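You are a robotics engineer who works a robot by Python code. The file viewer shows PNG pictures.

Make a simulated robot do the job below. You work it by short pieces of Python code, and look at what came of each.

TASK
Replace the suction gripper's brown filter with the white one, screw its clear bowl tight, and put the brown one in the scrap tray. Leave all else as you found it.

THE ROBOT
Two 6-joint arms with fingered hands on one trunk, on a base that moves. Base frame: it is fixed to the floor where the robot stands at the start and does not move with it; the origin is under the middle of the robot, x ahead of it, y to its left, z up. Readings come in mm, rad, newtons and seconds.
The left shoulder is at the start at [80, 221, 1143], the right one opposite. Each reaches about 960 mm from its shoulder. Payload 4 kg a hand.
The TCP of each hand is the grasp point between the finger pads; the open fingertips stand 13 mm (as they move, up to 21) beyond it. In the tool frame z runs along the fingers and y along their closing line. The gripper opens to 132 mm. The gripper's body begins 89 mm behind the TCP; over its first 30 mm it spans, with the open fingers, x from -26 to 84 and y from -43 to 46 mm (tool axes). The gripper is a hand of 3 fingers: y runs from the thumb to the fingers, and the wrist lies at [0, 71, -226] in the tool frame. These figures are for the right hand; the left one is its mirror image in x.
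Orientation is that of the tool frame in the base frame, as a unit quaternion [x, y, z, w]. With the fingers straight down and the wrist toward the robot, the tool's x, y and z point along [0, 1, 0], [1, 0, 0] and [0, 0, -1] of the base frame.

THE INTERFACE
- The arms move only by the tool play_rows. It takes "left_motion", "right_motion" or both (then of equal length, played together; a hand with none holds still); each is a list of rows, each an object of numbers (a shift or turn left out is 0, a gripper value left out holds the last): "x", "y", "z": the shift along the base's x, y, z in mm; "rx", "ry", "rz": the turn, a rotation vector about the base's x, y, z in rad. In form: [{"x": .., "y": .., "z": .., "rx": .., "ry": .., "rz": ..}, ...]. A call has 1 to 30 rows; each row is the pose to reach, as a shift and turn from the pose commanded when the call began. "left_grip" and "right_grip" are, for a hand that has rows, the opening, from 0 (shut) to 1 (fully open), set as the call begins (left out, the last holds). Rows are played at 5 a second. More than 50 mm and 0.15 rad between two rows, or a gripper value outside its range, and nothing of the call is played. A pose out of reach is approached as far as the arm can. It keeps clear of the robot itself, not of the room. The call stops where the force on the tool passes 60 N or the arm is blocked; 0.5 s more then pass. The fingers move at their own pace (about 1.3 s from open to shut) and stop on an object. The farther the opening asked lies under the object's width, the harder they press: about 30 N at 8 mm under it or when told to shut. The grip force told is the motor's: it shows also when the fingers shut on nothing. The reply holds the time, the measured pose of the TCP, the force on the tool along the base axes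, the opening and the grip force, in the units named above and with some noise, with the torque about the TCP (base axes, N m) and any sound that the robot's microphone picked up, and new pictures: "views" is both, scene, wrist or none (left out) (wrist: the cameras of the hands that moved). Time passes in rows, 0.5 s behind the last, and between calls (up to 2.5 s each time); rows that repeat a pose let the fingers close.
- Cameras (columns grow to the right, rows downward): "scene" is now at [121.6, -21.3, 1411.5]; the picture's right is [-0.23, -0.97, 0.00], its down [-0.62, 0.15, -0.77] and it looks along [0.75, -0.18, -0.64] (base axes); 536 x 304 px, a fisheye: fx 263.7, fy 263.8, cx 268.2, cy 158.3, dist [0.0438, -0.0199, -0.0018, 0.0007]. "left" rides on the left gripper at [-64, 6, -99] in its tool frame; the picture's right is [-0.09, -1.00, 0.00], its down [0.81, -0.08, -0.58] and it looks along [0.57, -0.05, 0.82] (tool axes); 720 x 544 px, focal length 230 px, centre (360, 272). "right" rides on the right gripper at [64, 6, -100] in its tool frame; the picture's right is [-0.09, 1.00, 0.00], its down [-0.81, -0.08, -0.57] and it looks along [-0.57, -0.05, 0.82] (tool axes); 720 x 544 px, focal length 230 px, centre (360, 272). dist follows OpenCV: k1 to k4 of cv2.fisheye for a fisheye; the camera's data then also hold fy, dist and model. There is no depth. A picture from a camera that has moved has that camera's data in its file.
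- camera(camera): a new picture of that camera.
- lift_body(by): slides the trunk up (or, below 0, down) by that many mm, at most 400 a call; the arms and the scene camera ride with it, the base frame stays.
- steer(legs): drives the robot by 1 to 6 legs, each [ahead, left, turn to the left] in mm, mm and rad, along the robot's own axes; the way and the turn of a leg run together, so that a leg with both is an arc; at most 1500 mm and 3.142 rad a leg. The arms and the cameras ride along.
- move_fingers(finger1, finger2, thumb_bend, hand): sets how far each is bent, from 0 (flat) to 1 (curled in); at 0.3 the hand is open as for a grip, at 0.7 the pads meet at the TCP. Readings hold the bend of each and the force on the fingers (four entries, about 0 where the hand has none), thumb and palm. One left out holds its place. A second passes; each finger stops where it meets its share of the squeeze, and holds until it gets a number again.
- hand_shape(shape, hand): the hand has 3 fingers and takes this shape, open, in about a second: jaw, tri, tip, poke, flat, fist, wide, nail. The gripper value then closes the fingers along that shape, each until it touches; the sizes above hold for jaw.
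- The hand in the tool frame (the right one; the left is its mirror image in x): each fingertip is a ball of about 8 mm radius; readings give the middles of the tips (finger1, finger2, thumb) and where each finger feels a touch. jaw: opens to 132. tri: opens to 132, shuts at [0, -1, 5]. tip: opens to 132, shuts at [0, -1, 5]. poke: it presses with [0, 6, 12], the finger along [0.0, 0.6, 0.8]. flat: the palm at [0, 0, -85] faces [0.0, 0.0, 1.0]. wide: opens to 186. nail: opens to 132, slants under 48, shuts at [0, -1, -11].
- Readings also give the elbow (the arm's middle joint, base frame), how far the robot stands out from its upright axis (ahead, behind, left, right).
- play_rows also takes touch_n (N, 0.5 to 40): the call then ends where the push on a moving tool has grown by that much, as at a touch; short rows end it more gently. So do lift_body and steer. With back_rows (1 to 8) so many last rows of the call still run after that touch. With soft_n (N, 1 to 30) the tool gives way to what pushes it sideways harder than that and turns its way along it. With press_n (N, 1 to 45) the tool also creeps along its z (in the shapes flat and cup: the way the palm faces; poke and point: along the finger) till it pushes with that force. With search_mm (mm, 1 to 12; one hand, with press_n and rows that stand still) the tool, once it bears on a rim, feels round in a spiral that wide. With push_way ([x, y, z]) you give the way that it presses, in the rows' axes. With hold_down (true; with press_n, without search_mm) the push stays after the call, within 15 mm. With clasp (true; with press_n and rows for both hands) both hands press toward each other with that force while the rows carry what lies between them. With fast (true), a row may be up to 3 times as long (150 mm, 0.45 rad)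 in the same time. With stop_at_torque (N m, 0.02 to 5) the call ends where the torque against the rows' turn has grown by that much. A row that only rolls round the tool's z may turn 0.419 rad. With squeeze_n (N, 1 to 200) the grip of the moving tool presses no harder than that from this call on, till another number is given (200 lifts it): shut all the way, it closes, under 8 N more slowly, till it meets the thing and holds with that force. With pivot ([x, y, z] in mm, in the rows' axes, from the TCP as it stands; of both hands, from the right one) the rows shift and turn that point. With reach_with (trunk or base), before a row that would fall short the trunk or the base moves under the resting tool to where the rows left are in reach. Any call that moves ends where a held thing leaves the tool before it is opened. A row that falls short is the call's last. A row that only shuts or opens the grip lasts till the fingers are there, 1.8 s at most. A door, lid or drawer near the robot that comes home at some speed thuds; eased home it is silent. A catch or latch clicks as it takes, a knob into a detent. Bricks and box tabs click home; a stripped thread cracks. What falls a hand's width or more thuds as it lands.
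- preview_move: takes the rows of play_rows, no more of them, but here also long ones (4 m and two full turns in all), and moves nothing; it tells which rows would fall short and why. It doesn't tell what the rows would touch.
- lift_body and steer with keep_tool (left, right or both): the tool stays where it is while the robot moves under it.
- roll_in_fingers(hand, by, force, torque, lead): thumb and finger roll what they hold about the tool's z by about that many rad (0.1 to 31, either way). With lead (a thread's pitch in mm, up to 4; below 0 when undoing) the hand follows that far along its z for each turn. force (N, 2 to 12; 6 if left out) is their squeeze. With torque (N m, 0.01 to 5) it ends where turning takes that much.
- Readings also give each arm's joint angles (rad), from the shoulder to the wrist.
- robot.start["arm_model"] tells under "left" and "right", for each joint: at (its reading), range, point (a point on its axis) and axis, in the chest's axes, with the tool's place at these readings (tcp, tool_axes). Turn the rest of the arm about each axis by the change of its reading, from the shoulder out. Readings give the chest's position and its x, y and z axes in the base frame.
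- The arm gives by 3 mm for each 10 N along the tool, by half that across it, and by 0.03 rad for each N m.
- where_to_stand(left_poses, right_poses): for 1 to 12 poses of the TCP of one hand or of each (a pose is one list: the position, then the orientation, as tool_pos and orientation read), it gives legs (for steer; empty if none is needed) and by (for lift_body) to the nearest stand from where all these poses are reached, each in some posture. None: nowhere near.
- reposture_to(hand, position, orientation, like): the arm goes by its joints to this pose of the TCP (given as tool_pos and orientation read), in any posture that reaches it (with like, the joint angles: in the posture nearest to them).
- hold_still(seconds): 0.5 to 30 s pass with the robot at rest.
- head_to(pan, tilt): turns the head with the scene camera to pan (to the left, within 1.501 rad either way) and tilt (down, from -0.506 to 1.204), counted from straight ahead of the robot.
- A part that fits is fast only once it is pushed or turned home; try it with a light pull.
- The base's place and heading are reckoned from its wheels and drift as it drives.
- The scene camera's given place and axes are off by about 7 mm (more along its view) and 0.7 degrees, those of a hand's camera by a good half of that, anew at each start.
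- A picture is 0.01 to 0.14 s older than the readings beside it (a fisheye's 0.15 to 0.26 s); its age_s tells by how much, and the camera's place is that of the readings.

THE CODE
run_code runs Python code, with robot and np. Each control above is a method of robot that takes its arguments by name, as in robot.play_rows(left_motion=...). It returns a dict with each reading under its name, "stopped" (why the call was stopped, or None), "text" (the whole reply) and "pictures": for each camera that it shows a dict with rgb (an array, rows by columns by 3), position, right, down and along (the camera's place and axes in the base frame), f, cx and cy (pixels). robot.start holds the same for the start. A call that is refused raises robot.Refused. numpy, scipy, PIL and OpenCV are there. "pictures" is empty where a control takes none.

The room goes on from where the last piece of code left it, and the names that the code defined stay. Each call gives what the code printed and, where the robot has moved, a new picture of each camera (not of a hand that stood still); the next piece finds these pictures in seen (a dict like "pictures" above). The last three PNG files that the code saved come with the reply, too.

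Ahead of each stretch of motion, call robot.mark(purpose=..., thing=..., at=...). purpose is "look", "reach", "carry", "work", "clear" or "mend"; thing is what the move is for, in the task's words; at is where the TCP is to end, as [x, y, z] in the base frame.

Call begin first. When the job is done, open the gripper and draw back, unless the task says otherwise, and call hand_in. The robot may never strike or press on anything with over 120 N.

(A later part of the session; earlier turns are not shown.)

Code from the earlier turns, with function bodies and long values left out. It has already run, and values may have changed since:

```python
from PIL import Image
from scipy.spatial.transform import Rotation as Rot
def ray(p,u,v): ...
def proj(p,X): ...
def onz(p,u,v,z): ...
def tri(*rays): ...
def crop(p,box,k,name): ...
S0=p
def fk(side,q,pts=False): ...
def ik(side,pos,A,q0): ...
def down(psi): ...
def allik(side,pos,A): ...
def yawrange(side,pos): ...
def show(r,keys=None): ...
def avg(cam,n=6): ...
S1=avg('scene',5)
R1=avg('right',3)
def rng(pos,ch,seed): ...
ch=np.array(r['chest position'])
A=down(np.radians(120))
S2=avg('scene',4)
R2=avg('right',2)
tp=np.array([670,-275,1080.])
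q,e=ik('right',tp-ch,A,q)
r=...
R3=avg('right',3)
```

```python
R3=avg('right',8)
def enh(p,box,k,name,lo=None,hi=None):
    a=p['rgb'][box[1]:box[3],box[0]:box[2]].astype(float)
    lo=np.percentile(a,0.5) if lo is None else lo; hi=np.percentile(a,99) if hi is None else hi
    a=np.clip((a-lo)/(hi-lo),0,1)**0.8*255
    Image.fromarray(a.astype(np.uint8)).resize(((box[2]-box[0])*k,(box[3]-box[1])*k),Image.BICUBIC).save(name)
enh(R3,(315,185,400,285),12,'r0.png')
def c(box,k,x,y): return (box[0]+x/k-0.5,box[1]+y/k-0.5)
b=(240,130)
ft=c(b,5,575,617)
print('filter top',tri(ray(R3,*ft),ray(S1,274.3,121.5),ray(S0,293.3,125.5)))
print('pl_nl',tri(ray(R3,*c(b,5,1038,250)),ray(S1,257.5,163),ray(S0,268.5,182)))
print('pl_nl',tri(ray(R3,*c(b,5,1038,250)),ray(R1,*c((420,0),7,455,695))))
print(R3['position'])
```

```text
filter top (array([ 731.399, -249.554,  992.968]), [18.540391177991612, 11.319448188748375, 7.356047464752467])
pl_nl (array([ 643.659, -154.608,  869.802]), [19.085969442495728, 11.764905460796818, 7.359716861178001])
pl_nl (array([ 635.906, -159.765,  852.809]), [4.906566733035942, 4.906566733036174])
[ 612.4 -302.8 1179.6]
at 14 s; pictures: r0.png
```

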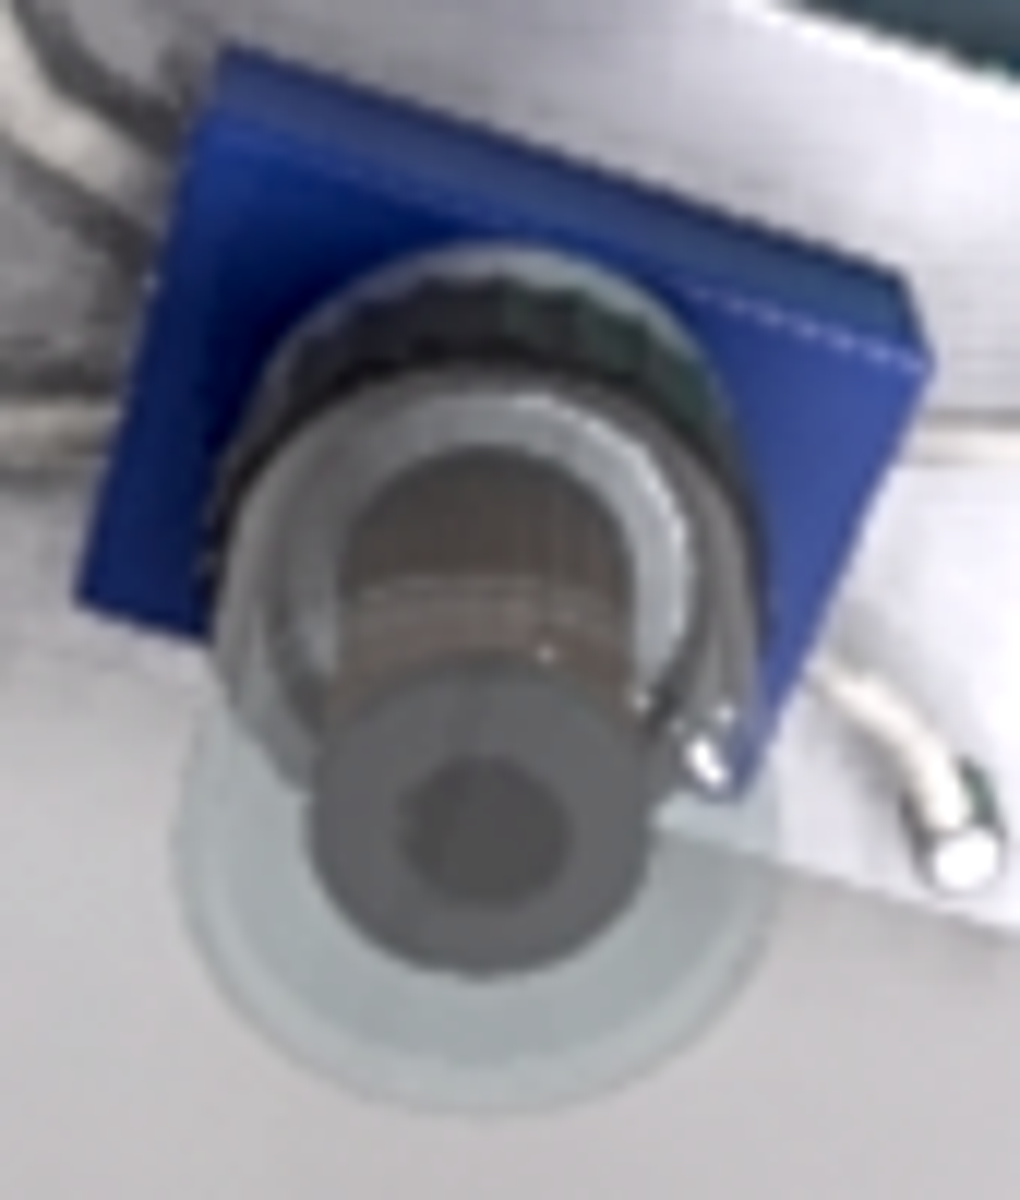

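```python
cs=[c(b,5,1038,250),c(b,5,818,668),c(b,5,178,480),(289.5,120.3)]
for z in (850,860):
    P=np.array([onz(R3,*u,z) for u in cs]); print(z,P,P.mean(0),np.linalg.norm(P-np.roll(P,1,0),axis=1))
for z in (960,980,1000,1020): print(z,onz(R3,*ft,z))
crop(S2,(220,130,370,210),9,'s1.png')
crop(R2,(410,20,510,150),9,'r1.png')
S3=avg('scene',4); crop(S3,(220,110,400,210),8,'s0.png')
```

```text
850 [[ 632.459 -162.27   850.   ]
 [ 774.936 -146.447  850.   ]
 [ 798.179 -360.32   850.   ]
 [ 656.58  -375.283  850.   ]] [ 715.539 -261.08   850.   ] [214.374 143.353 215.132 142.388]
860 [[ 631.851 -166.534  860.   ]
 [ 770.005 -151.191  860.   ]
 [ 792.542 -358.575  860.   ]
 [ 655.239 -373.084  860.   ]] [ 712.409 -262.346  860.   ] [207.87  139.004 208.605 138.068]
960 [ 731.654 -254.251  960.   ]
980 [ 720.793 -258.673  980.   ]
1000 [ 709.932 -263.094 1000.   ]
1020 [ 699.071 -267.516 1020.   ]
at 14 s; pictures: s1.png, r1.png, s0.png
```

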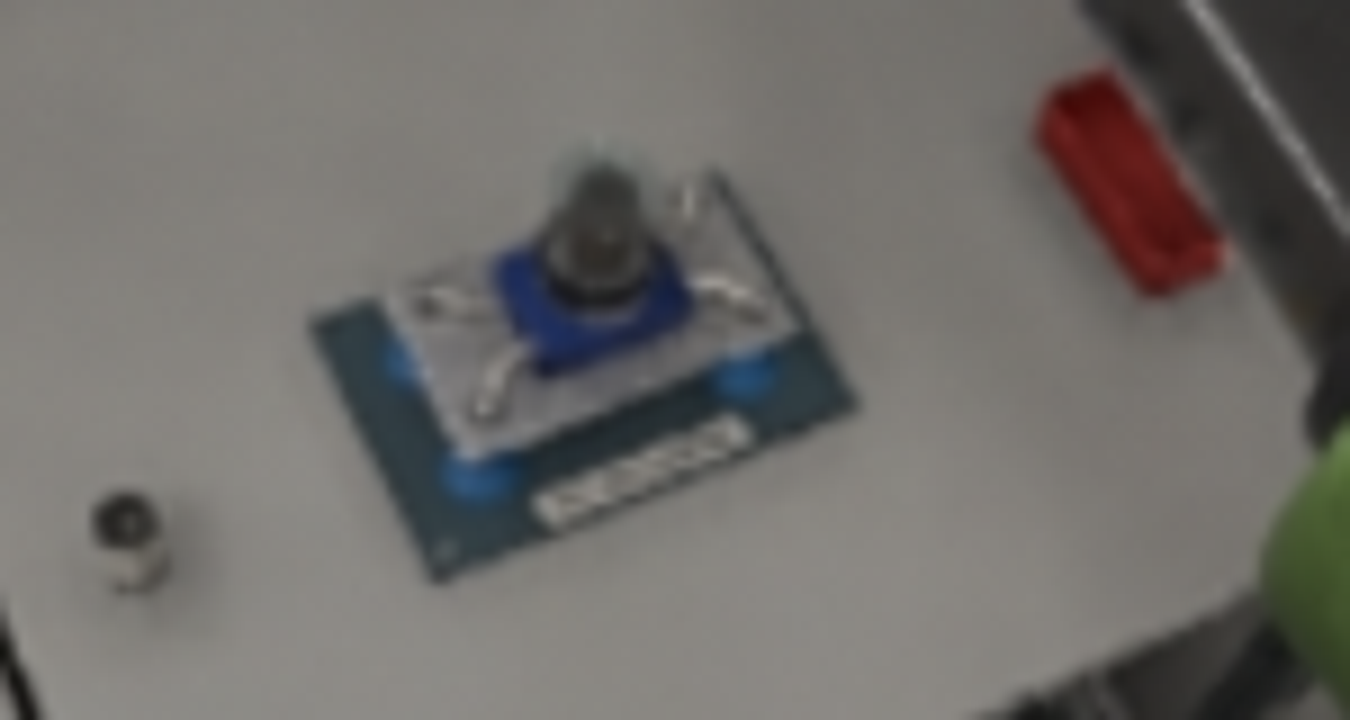

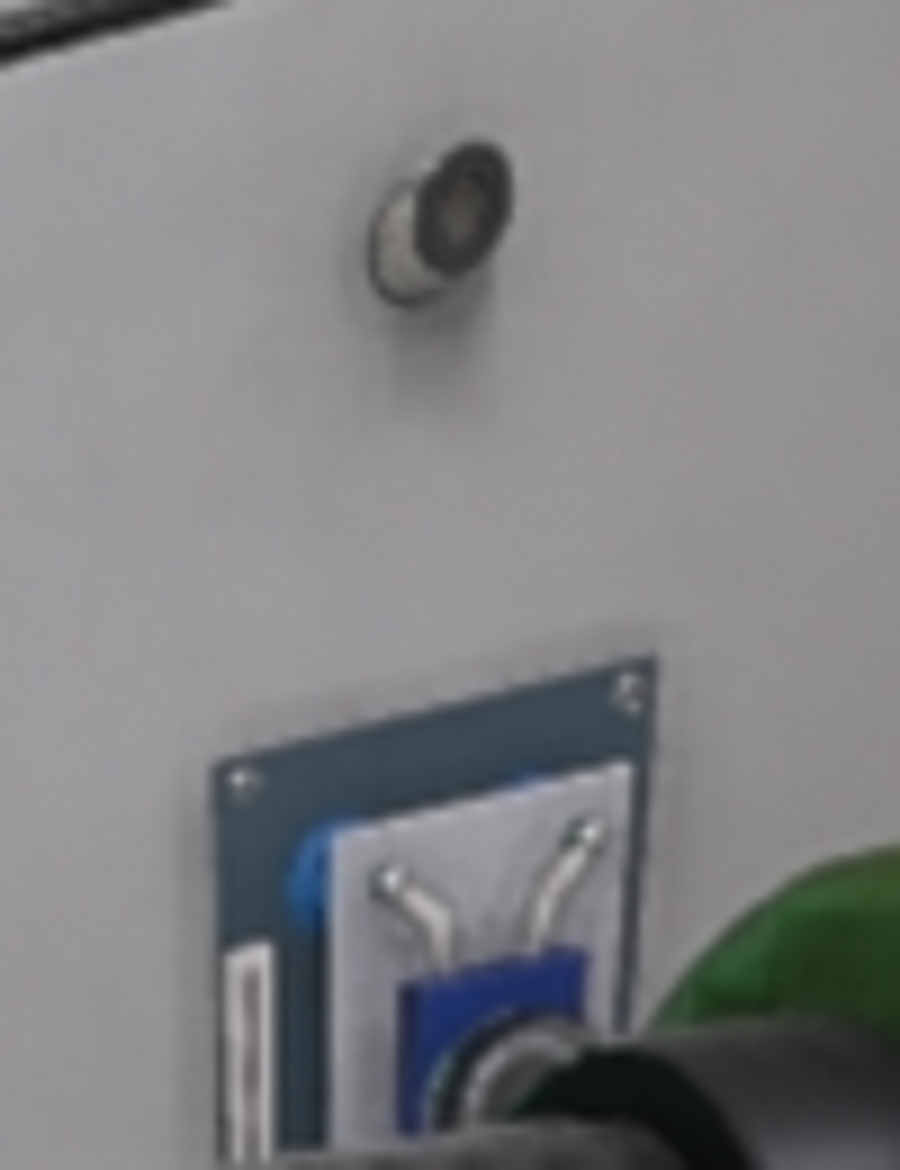

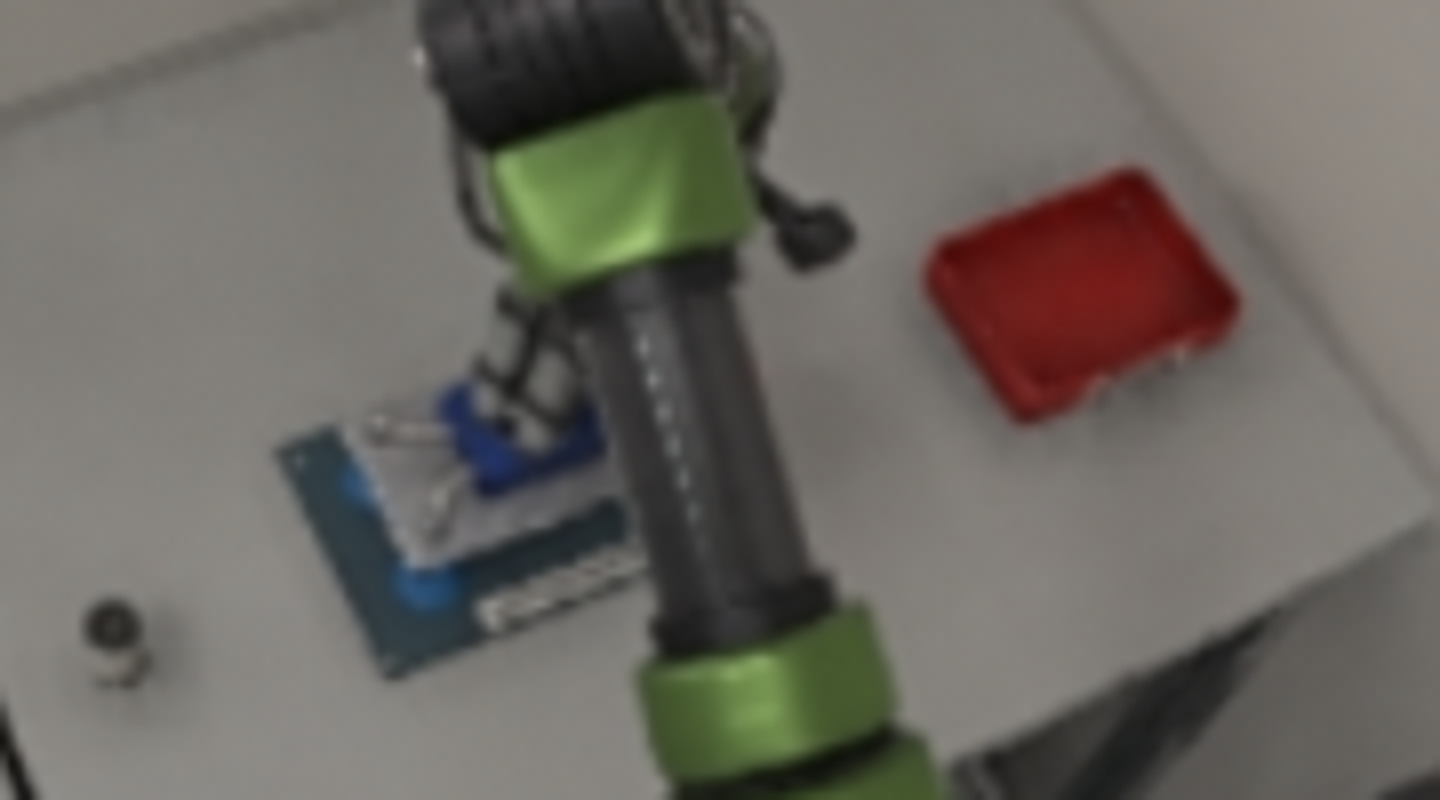

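```python
CMD={'p':tp.copy(),'A':A.copy()}
def rows_through(wps,step=30,astep=0.12):
    # wps: list of (pos, A) ; rows relative to commanded pose
    p0,A0=CMD['p'],CMD['A']; rows=[]; pp,AA=p0,A0
    for w in wps:
        p1=np.array(w[0],float); A1=w[1] if w[1] is not None else AA
        st=w[2] if len(w)>2 else step
        rv=Rot.from_matrix(A1@AA.T).as_rotvec()
        n=int(max(1,np.ceil(np.linalg.norm(p1-pp)/st-1e-6),np.ceil(np.linalg.norm(rv)/astep-1e-6)))
        for i in range(1,n+1):
            p=pp+(p1-pp)*i/n; Ai=Rot.from_rotvec(rv*i/n).as_matrix()@AA
            d=p-p0; w_=Rot.from_matrix(Ai@A0.T).as_rotvec()
            rows.append(dict(x=float(d[0]),y=float(d[1]),z=float(d[2]),rx=float(w_[0]),ry=float(w_[1]),rz=float(w_[2])))
        pp,AA=p1,A1
    return rows,pp,AA
def sync(r):
    CMD['p']=np.array(r['right_tool_pos'],float); CMD['A']=Rot.from_quat(r['right_orientation']).as_matrix()
def psi_of(r):
    M=Rot.from_quat(r['right_orientation']).as_matrix(); return np.degrees(np.arctan2(M[1,1],M[0,1])), M[:,2]
def brief(r):
    print('stopped:',r['stopped']); 
    for k in r:
        if k.startswith('right') and 'elbow' not in k and 'orient' not in k: print(' ',k[6:],r[k])
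        elif not k.startswith(('left','right','chest','trunk','robot','stands','head')) and k not in('text','pictures','stopped'): print(' ',k,r[k])
    print('  psi,z',psi_of(r))
def go(wps,step=30,astep=0.12,hold=0,**kw):
    rows,p,A_=rows_through(wps,step,astep); rows+= [rows[-1]]*hold
    r=robot.play_rows(right_motion=rows,**kw)
    if r['stopped'] is None and 'press_n' not in kw and 'soft_n' not in kw: CMD['p'],CMD['A']=p,A_
    else: sync(r)
    brief(r); return r
D=lambda d: down(np.radians(d))
robot.mark(purpose='reach',thing='clear bowl of the suction gripper',at=[714,-261,1030])
r=robot.hand_shape(shape='tip',hand='right'); brief(r)
r=go([([714,-261,1032],D(112))],step=20,right_grip=0.6)
R4=avg('right',6); enh(R4,(280,170,460,350),6,'r0.png')
```

```text
stopped: None
  time 14.9
  tool_pos [670.2, -275.3, 1080.3]
  force [-0.3, 0.4, -0.1]
  wrist_torque [-0.02, 0.02, 0.0]
  grip_width 131.8
  grip_force 0.1
  shape tip
  bend [0.3, 0.3, 0.3]
  finger forces [0.0, 0.0, 0.0, 0.0, 0.0, 0.0]
  fingertips [[12.1, 74.3, 4.3], [-12.2, 74.1, 4.3], [-0.1, -75.0, 3.4]]
  joint angles [-0.017, 0.133, 0.0, 1.944, 2.545, 1.667, 0.874]
  psi,z (np.float64(120.1583671469339), array([ 0.001,  0.002, -1.   ]))
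stopped: None
  time 16.2
  tool_pos [714.3, -261.2, 1031.8]
  force [0.1, -1.2, -0.9]
  wrist_torque [0.0, 0.0, -0.01]
  grip_width 78.4
  grip_force 0.1
  shape tip
  bend [0.46, 0.46, 0.46]
  finger forces [0.1, 0.0, 0.0, 0.1, 0.0, 0.1]
  fingertips [[12.0, 47.1, 5.4], [-12.0, 47.0, 6.1], [-0.7, -47.8, 4.1]]
  joint angles [-0.058, 0.232, 0.0, 1.669, 2.485, 1.623, 1.112]
  joints allow a turn about the tool's z of [0.698, -0.698]
  psi,z (np.float64(112.01343449931584), array([-0.002, -0.002, -1.   ]))
at 16 s; pictures: scene, right, r0.png
```

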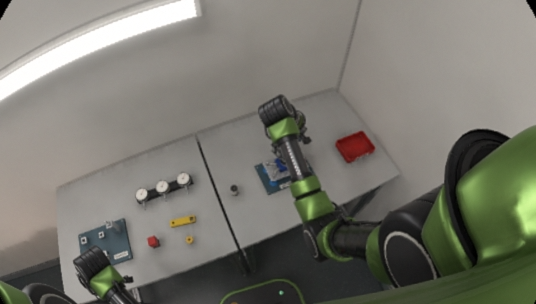

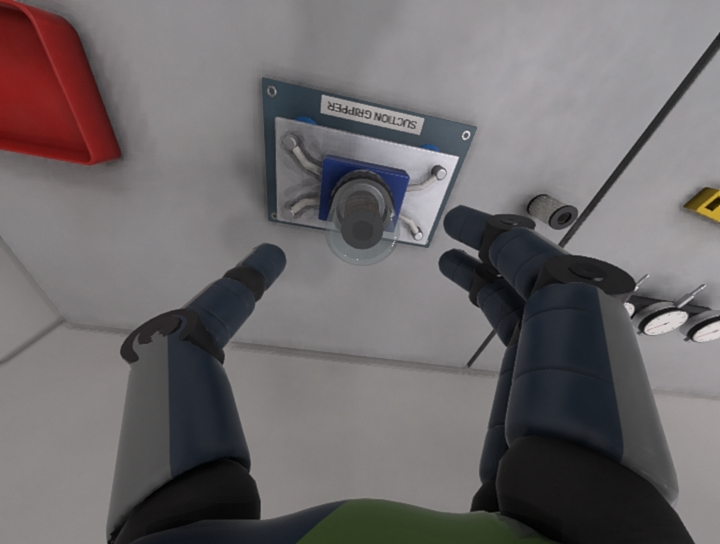

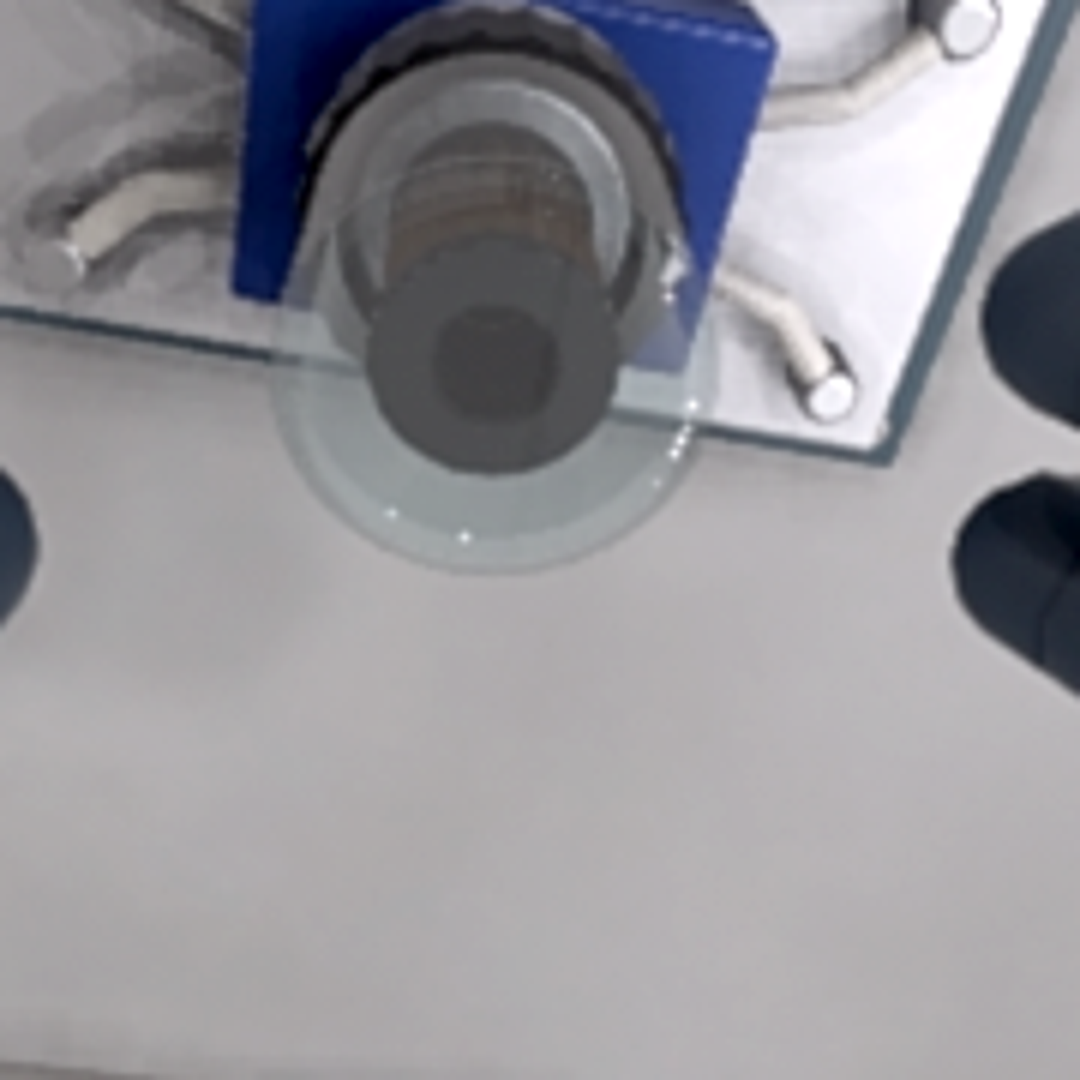

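```python
from PIL import ImageDraw
r4=r
def tool(r): return np.array(r['right_tool_pos'],float),Rot.from_quat(r['right_orientation']).as_matrix()
def overlay(p,box,k,name,circles=(),pts=(),balls=(),gamma=0.8):
    a=p['rgb'][box[1]:box[3],box[0]:box[2]].astype(float)
    lo=np.percentile(a,0.5); hi=np.percentile(a,99)
    a=np.clip((a-lo)/(hi-lo),0,1)**gamma*255
    im=Image.fromarray(a.astype(np.uint8)).resize(((box[2]-box[0])*k,(box[3]-box[1])*k),Image.BICUBIC); d=ImageDraw.Draw(im)
    T=lambda uv:[((u+.5-box[0])*k,(v+.5-box[1])*k) for u,v in uv]
    t=np.linspace(0,2*np.pi,49)
    for cc in circles:
        C,rad=np.array(cc[0],float),cc[1]; col=cc[2] if len(cc)>2 else 'red'
        for x,y in T(proj(p,C+rad*np.stack([np.cos(t),np.sin(t),0*t],1))): d.ellipse([x-1.5,y-1.5,x+1.5,y+1.5],fill=col)
    for C,rad in balls:
        v=np.array(C)-p['position']; v/=np.linalg.norm(v); e1=np.cross(v,[0,0,1.]); e1/=np.linalg.norm(e1); e2=np.cross(v,e1)
        for x,y in T(proj(p,C+rad*(np.outer(np.cos(t),e1)+np.outer(np.sin(t),e2)))): d.ellipse([x-1,y-1,x+1,y+1],fill='yellow')
    for P_ in pts:
        (x,y),=T(proj(p,P_)); d.line([x-6,y,x+6,y],fill='lime'); d.line([x,y-6,x,y+6],fill='lime')
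    im.save(name)
P,M=tool(r4)
tips=[P+M@np.array(t) for t in r4['right_fingertips']]
overlay(R4,(230,180,520,310),5,'r0.png',balls=[(t,8) for t in tips])
b4=(280,170)
print('filter top',tri(ray(R3,*c((315,185),12,484,827)),ray(R4,*c(b4,6,494,360))))
print('fitting',tri(ray(R3,*c((315,185),12,963,862)),ray(R4,*c(b4,6,830,397))))
print('block corner',tri(ray(R3,*c((315,185),12,932,362)),ray(R4,*c(b4,6,778,42))))
print('block corner2',tri(ray(R3,*c((315,185),12,76,602)),ray(R4,*c(b4,6,232,294))))
print('plate corner',tri(ray(R3,*c(b,5,818,668)),ray(R4,*c(b4,6,890,464))))
print(M.T@(R4['position']-P))
```

```text
filter top (array([ 713.457, -260.264,  992.935]), [1.0088166172278739, 1.0088166172279587])
fitting (array([ 728.856, -200.301,  934.864]), [0.9305295002113271, 0.9305295002112602])
block corner (array([ 683.216, -229.211,  933.692]), [1.1957471577574457, 1.1957471577573968])
block corner2 (array([ 745.837, -293.503,  920.943]), [0.7856541838865254, 0.7856541838865764])
plate corner (array([ 760.036, -160.059,  880.643]), [0.8360384132499532, 0.8360384132499683])
[ 63.771   6.763 -99.262]
at 16 s; pictures: r0.png
```

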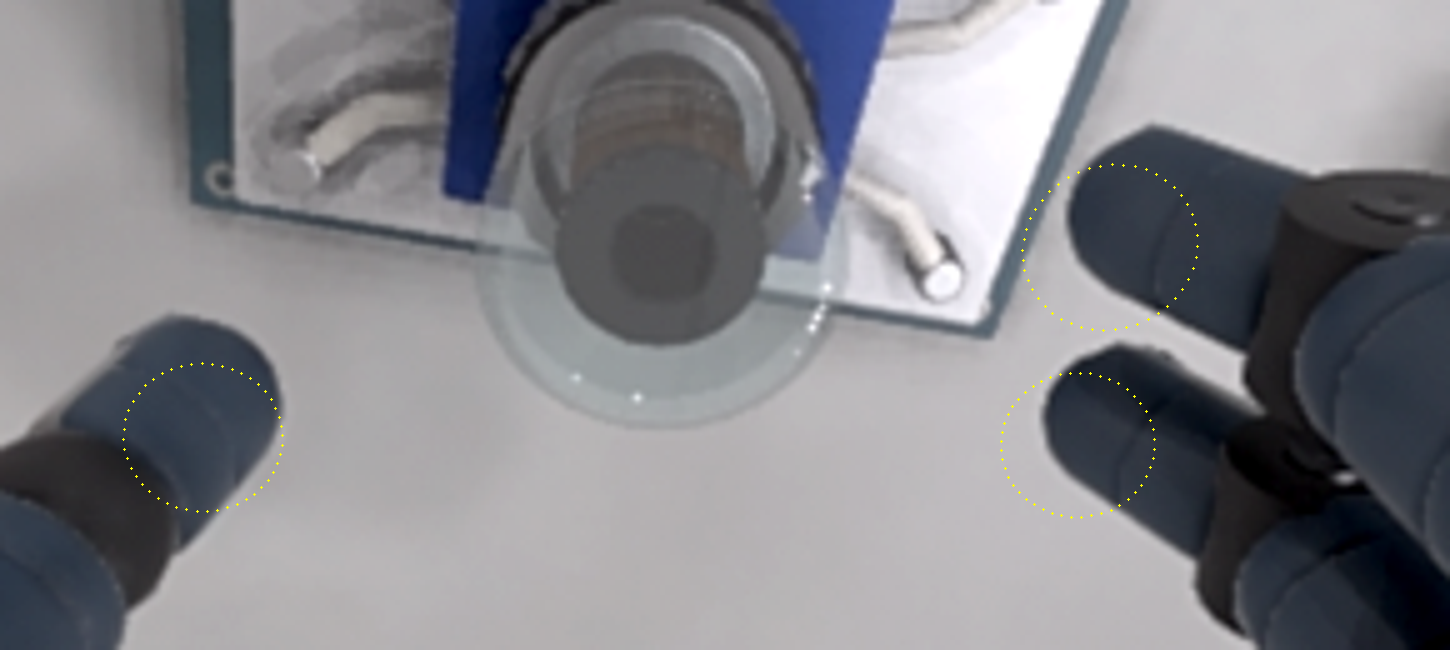

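```python
ax=np.array([713.5,-260.3])
def C(z,rad,col='red',a=None): 
    a=ax if a is None else a
    return ([a[0],a[1],z],rad,col)
cl=[C(993,13.5),C(1000,22.5,'cyan'),C(950,26,'lime'),C(932,26,'yellow'),C(926,27,'magenta')]
overlay(R3,(315,185,400,285),11,'r0.png',circles=cl)
overlay(R4,(310,155,415,275),9,'r1.png',circles=cl)
```

```text
at 16 s; pictures: r0.png, r1.png
```

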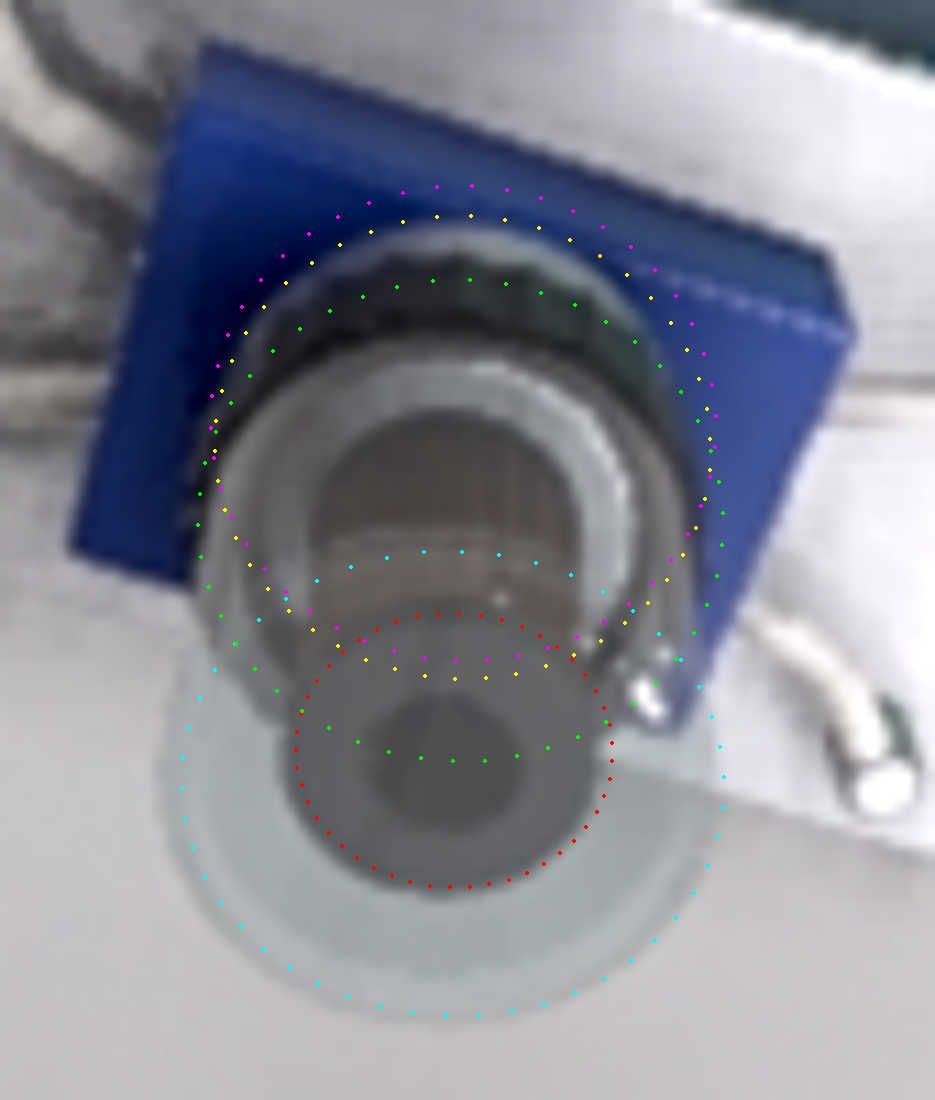

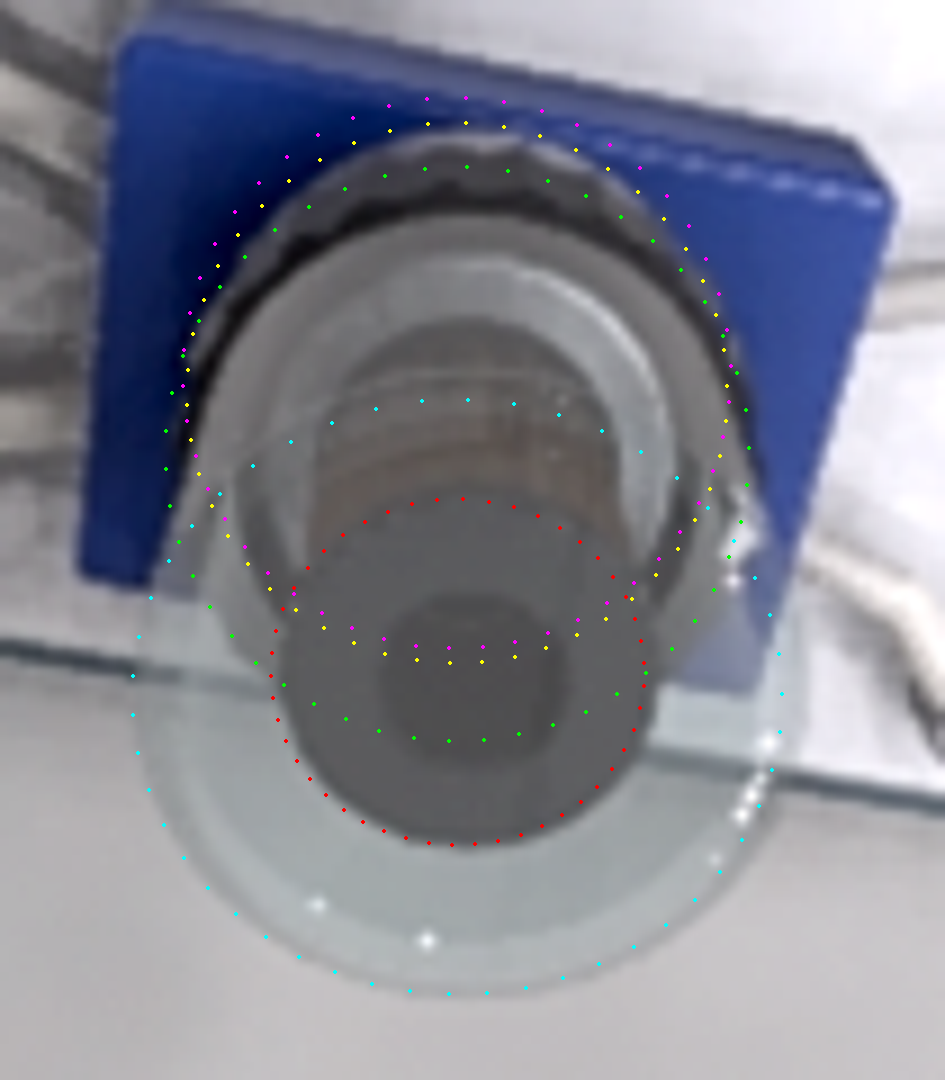

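```python
robot.mark(purpose='reach',thing='clear bowl of the suction gripper',at=[716,-261.5,982])
r=go([([716,-261.5,1010],None),([716,-261.5,982],None)],step=15,right_grip=0.5,touch_n=8)
R5=avg('right',4); r5=r
if r['stopped'] is None:
    r=go([(CMD['p'],None)],right_grip=0.0,squeeze_n=8,hold=2)
R6=avg('right',4); r6=r
P,M=tool(r); tips=[P+M@np.array(t) for t in r['right_fingertips']]
overlay(R6,(250,150,490,370),5,'r0.png',balls=[(t,8) for t in tips])
```

```text
stopped: None
  time 18.8
  tool_pos [714.3, -261.5, 982.5]
  force [-0.2, -1.5, 0.5]
  wrist_torque [-0.02, -0.01, -0.02]
  grip_width 66.0
  grip_force 0.0
  shape tip
  bend [0.5, 0.5, 0.5]
  finger forces [0.1, 0.0, 0.0, 0.1, 0.0, 0.0]
  fingertips [[12.6, 40.5, 6.5], [-12.1, 40.7, 5.7], [0.5, -41.5, 4.0]]
  joint angles [-0.058, 0.215, 0.0, 1.541, 2.485, 1.508, 1.199]
  joints allow a turn about the tool's z of [0.873, -0.698]
  psi,z (np.float64(112.0133498058728), array([ 0.   , -0.002, -1.   ]))
stopped: None
  time 20.3
  tool_pos [715.1, -259.7, 981.8]
  force [-1.1, 1.7, -0.5]
  mean force [-0.07, -0.04, 0.04]
  wrist_torque [0.01, 0.02, -0.01]
  grip_width 38.3
  grip_force 4.9
  shape tip
  bend [0.59, 0.58, 0.58]
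  finger forces [2.3, 3.1, 0.1, 0.1, 5.1, 0.0]
  fingertips [[12.1, 26.4, 5.3], [-12.2, 27.4, 5.2], [-0.5, -28.6, 4.7]]
  touch [[8.2, 20.8, 5.6], [-8.8, 23.3, 4.2], [0.1, -22.3, 3.7]]
  joint angles [-0.058, 0.216, 0.0, 1.541, 2.485, 1.51, 1.201]
  joints allow a turn about the tool's z of [0.873, -0.698]
  psi,z (np.float64(112.0133498058728), array([ 0.   , -0.002, -1.   ]))
at 20 s; pictures: scene, right, r0.png
```

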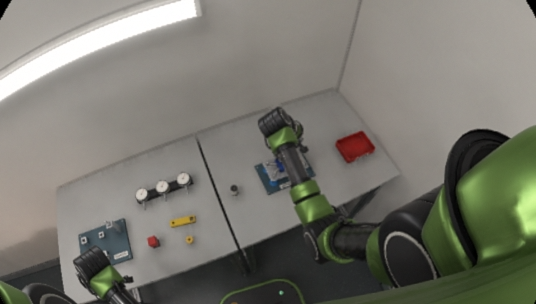

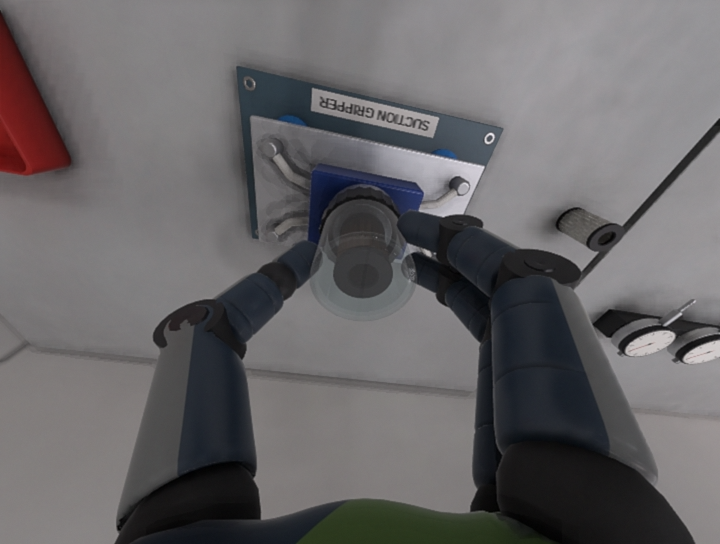

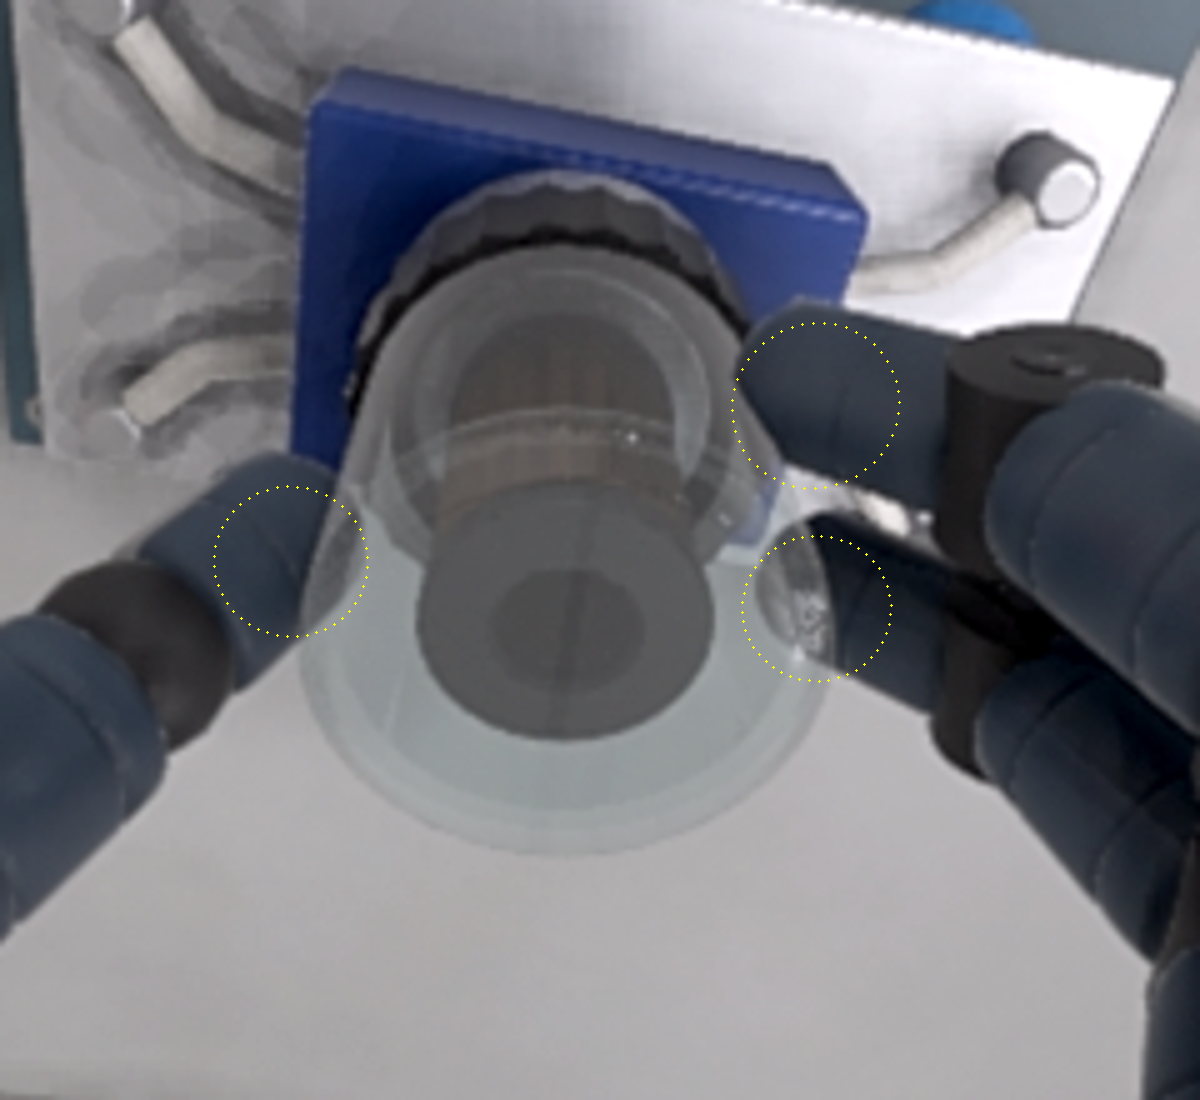

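```python
def meas(n=8):
    rs=[robot.camera(camera='right') for _ in range(n)]
    if 'right_tool_pos' not in rs[0]: print(rs[0].keys()); return None
    P=np.mean([r['right_tool_pos'] for r in rs],0)
    M=Rot.from_quat([r['right_orientation'] for r in rs]).mean().as_matrix()
    return P,M,np.mean([r['right_fingertips'] for r in rs],0),np.mean([r['right_force'] for r in rs],0),np.std([r['right_tool_pos'] for r in rs],0)
print(meas())
robot.mark(purpose='work',thing='clear bowl of the suction gripper',at=[715,-261,983])
r=robot.roll_in_fingers(hand='right',by=-2.0,force=12,lead=-2.0)
print(r['text'])
R7=avg('right',4); enh(R7,(280,160,450,340),6,'r0.png'); enh(R6,(280,160,450,340),6,'r1.png')
```

```text
dict_keys(['stopped', 'text', 'taken', 'pictures'])
None
time: 58.7
left_tool_pos: [430.6, 427.5, 996.4]
left_orientation: [0.686, 0.685, 0.248, -0.003]
left_force: [0.0, 0.2, -0.9]
left_mean force: [0.12, -0.19, -0.02]
left_wrist_torque: [-0.02, 0.04, 0.03]
left_grip_width: 131.8
left_grip_force: 0.2
left_shape: jaw
left_bend: [0.3, 0.3, 0.3]
left_finger forces: [0.0, 0.0, 0.0, 0.1, 0.0, 0.0]
left_fingertips: [[-12.4, 75.0, 5.5], [11.3, 74.2, 5.2], [0.1, -74.7, 4.7]]
left_joint angles: [0.579, -0.405, 0.0, 2.199, -0.489, -1.895, -0.59]
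left_elbow: [133.2, 161.4, 1181.1]
right_tool_pos: [717.0, -259.0, 981.6]
right_orientation: [-0.228, 0.974, 0.005, -0.001]
right_force: [0.3, 0.3, 0.0]
right_mean force: [-0.1, -0.55, -0.09]
right_wrist_torque: [-0.04, 0.0, 0.01]
right_grip_width: 50.0
right_grip_force: 0.1
right_shape: tip
right_bend: [0.55, 0.55, 0.55]
right_finger forces: [0.0, 0.0, 0.1, 0.0, 0.0, 0.0]
right_fingertips: [[11.1, 32.3, 4.7], [-11.6, 33.1, 4.9], [-0.4, -33.9, 3.9]]
right_joint angles: [-0.052, 0.209, 0.0, 1.552, 2.517, 1.464, 1.133]
right_elbow: [340.8, -215.9, 1181.5]
trunk travel left (down, up): [-793.0, 47.0]
robot x, y, heading: [150.0, 5.9, -0.001]
stands out: [612.0, 290.0, 448.0, 327.0]
chest position: [150.3, 1.0, 1540.7]
chest axes: [[1.0, -0.002, -0.0015], [0.002, 1.0, -0.0001], [0.0015, 0.0001, 1.0]]
head pan, tilt: [-0.3, 1.0]
fingers rolled: -2.007
strokes: 4
at 59 s; pictures: scene, right, r0.png, r1.png
```

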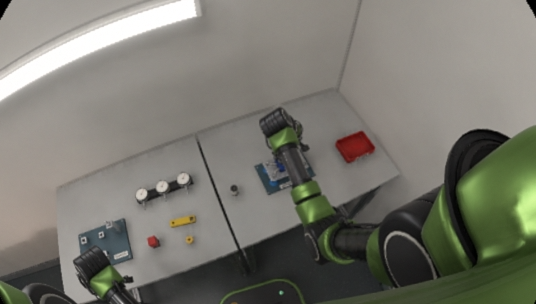

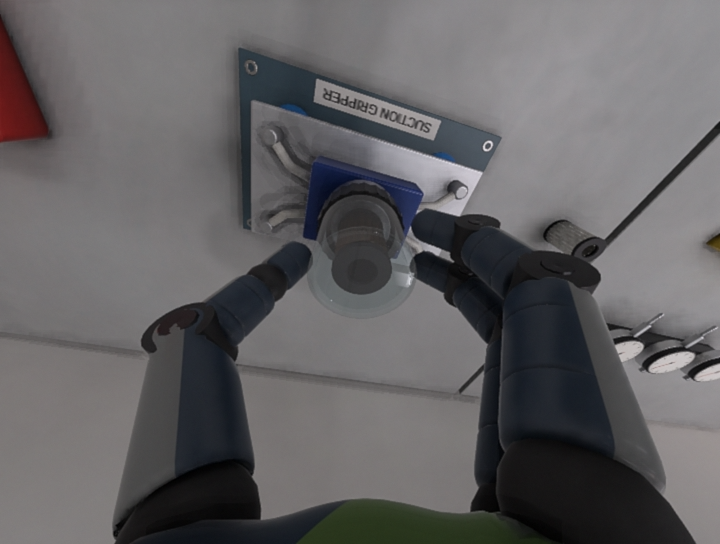

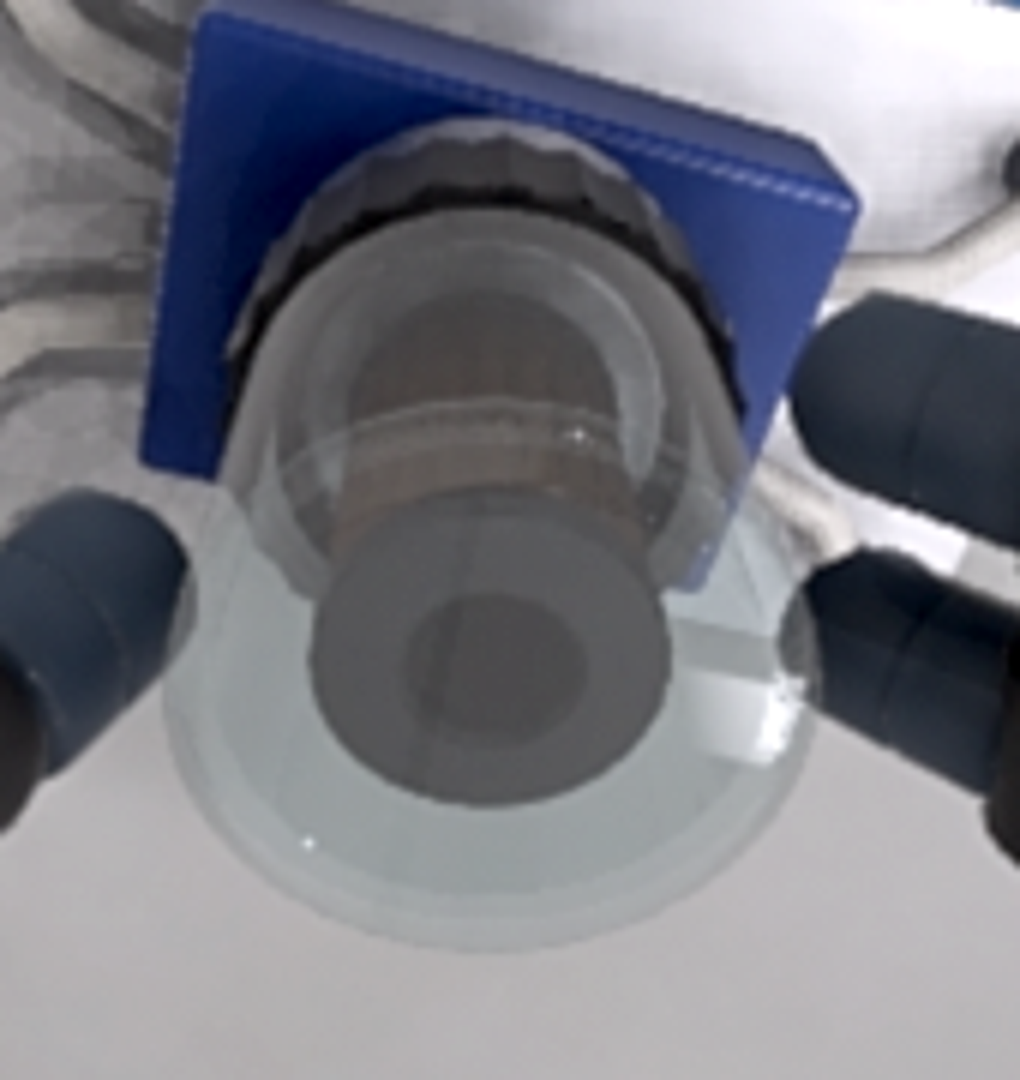

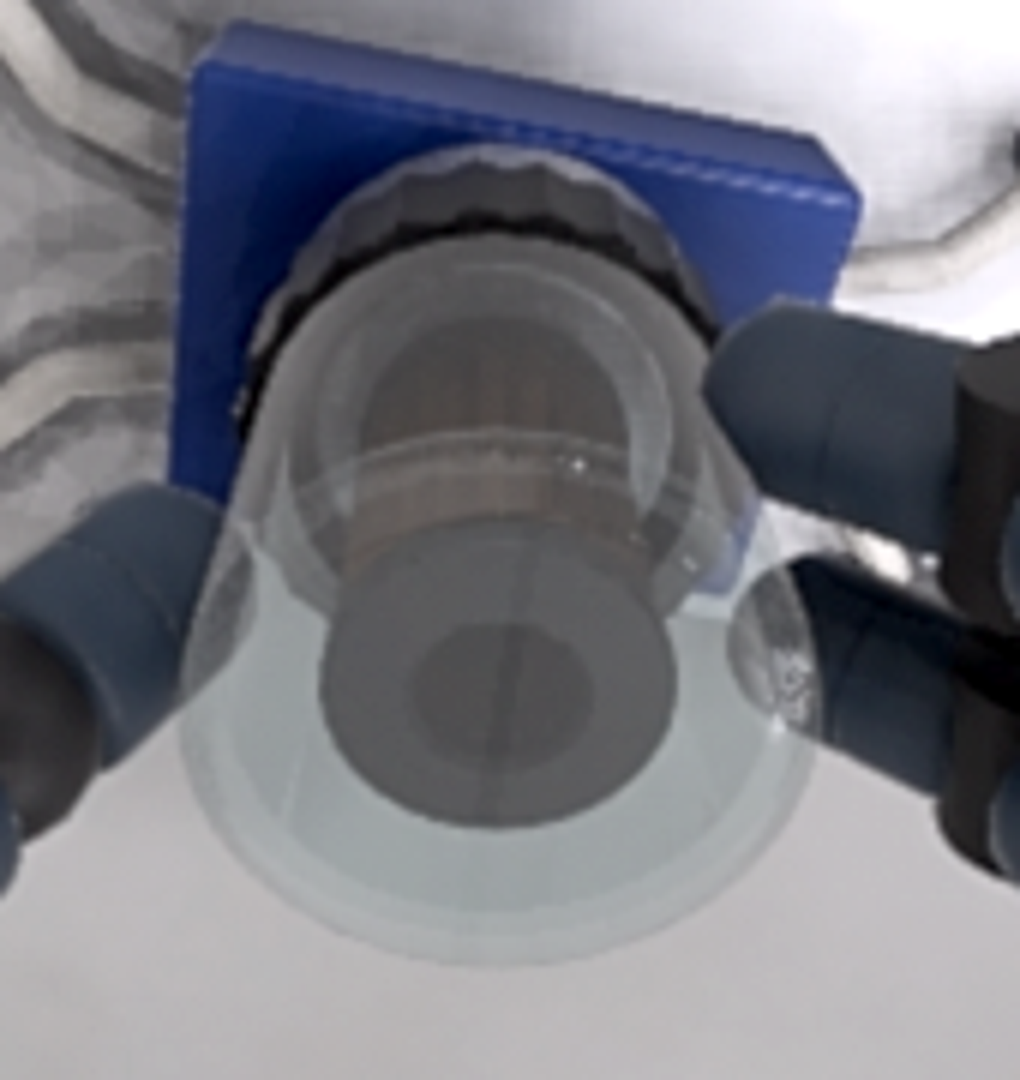

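```python
r7=r
ps=[robot.camera(camera='right')['pictures']['right'] for _ in range(8)]
print(np.array([p['position'] for p in ps])); print(np.array([p['along'] for p in ps]))
def camR(p): return np.stack([p['right'],p['down'],p['along']],1)
for p_,r_ in ((R4,r4),(R5,r5),(R6,r6),(R7,r7),(robot.start['pictures']['right'],robot.start)):
    P,M=tool(r_); print(M.T@(p_['position']-P), (M.T@camR(p_)).T.ravel())
for r_ in (r4,r5,r6,r7):
    T,B=fk('right',r_['right_joint angles']); Cx=np.array(r_['chest axes']).T
    print(Cx@T+np.array(r_['chest position']), r_['right_tool_pos'], r_['chest position'])
```

```text
[[ 657.5 -283.2 1081.5]
 [ 657.5 -283.2 1081.5]
 [ 657.5 -283.2 1081.5]
 [ 657.5 -283.2 1081.5]
 [ 657.5 -283.2 1081.5]
 [ 657.5 -283.2 1081.5]
 [ 657.5 -283.2 1081.5]
 [ 657.5 -283.2 1081.5]]
[[ 0.534  0.215 -0.817]
 [ 0.534  0.215 -0.817]
 [ 0.534  0.215 -0.817]
 [ 0.534  0.215 -0.817]
 [ 0.534  0.215 -0.817]
 [ 0.534  0.215 -0.817]
 [ 0.534  0.215 -0.817]
 [ 0.534  0.215 -0.817]]
[ 63.771   6.763 -99.262] [-0.093  0.996 -0.001 -0.815 -0.077 -0.575 -0.572 -0.053  0.818]
[ 61.424   6.181 -98.289] [-0.093  0.996 -0.    -0.816 -0.077 -0.573 -0.57  -0.053  0.82 ]
[ 62.468   5.199 -98.987] [-0.094  0.996 -0.    -0.816 -0.077 -0.573 -0.57  -0.053  0.82 ]
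[ 64.026   5.741 -99.868] [-0.091  0.996 -0.    -0.814 -0.074 -0.577 -0.574 -0.052  0.817]
[ 63.8     7.482 -99.579] [-0.095  0.996 -0.    -0.815 -0.078 -0.575 -0.572 -0.054  0.818]
[ 712.972 -260.256 1034.142] [714.3, -261.2, 1031.8] [150.7, 1.0, 1540.7]
[ 713.907 -260.134  982.874] [714.3, -261.5, 982.5] [150.4, 1.0, 1540.7]
[ 714.239 -259.935  983.249] [715.1, -259.7, 981.8] [150.5, 1.1, 1540.7]
[ 716.618 -258.259  983.192] [717.0, -259.0, 981.6] [150.3, 1.0, 1540.7]
at 59 s; pictures: none, as the robot has not moved
```

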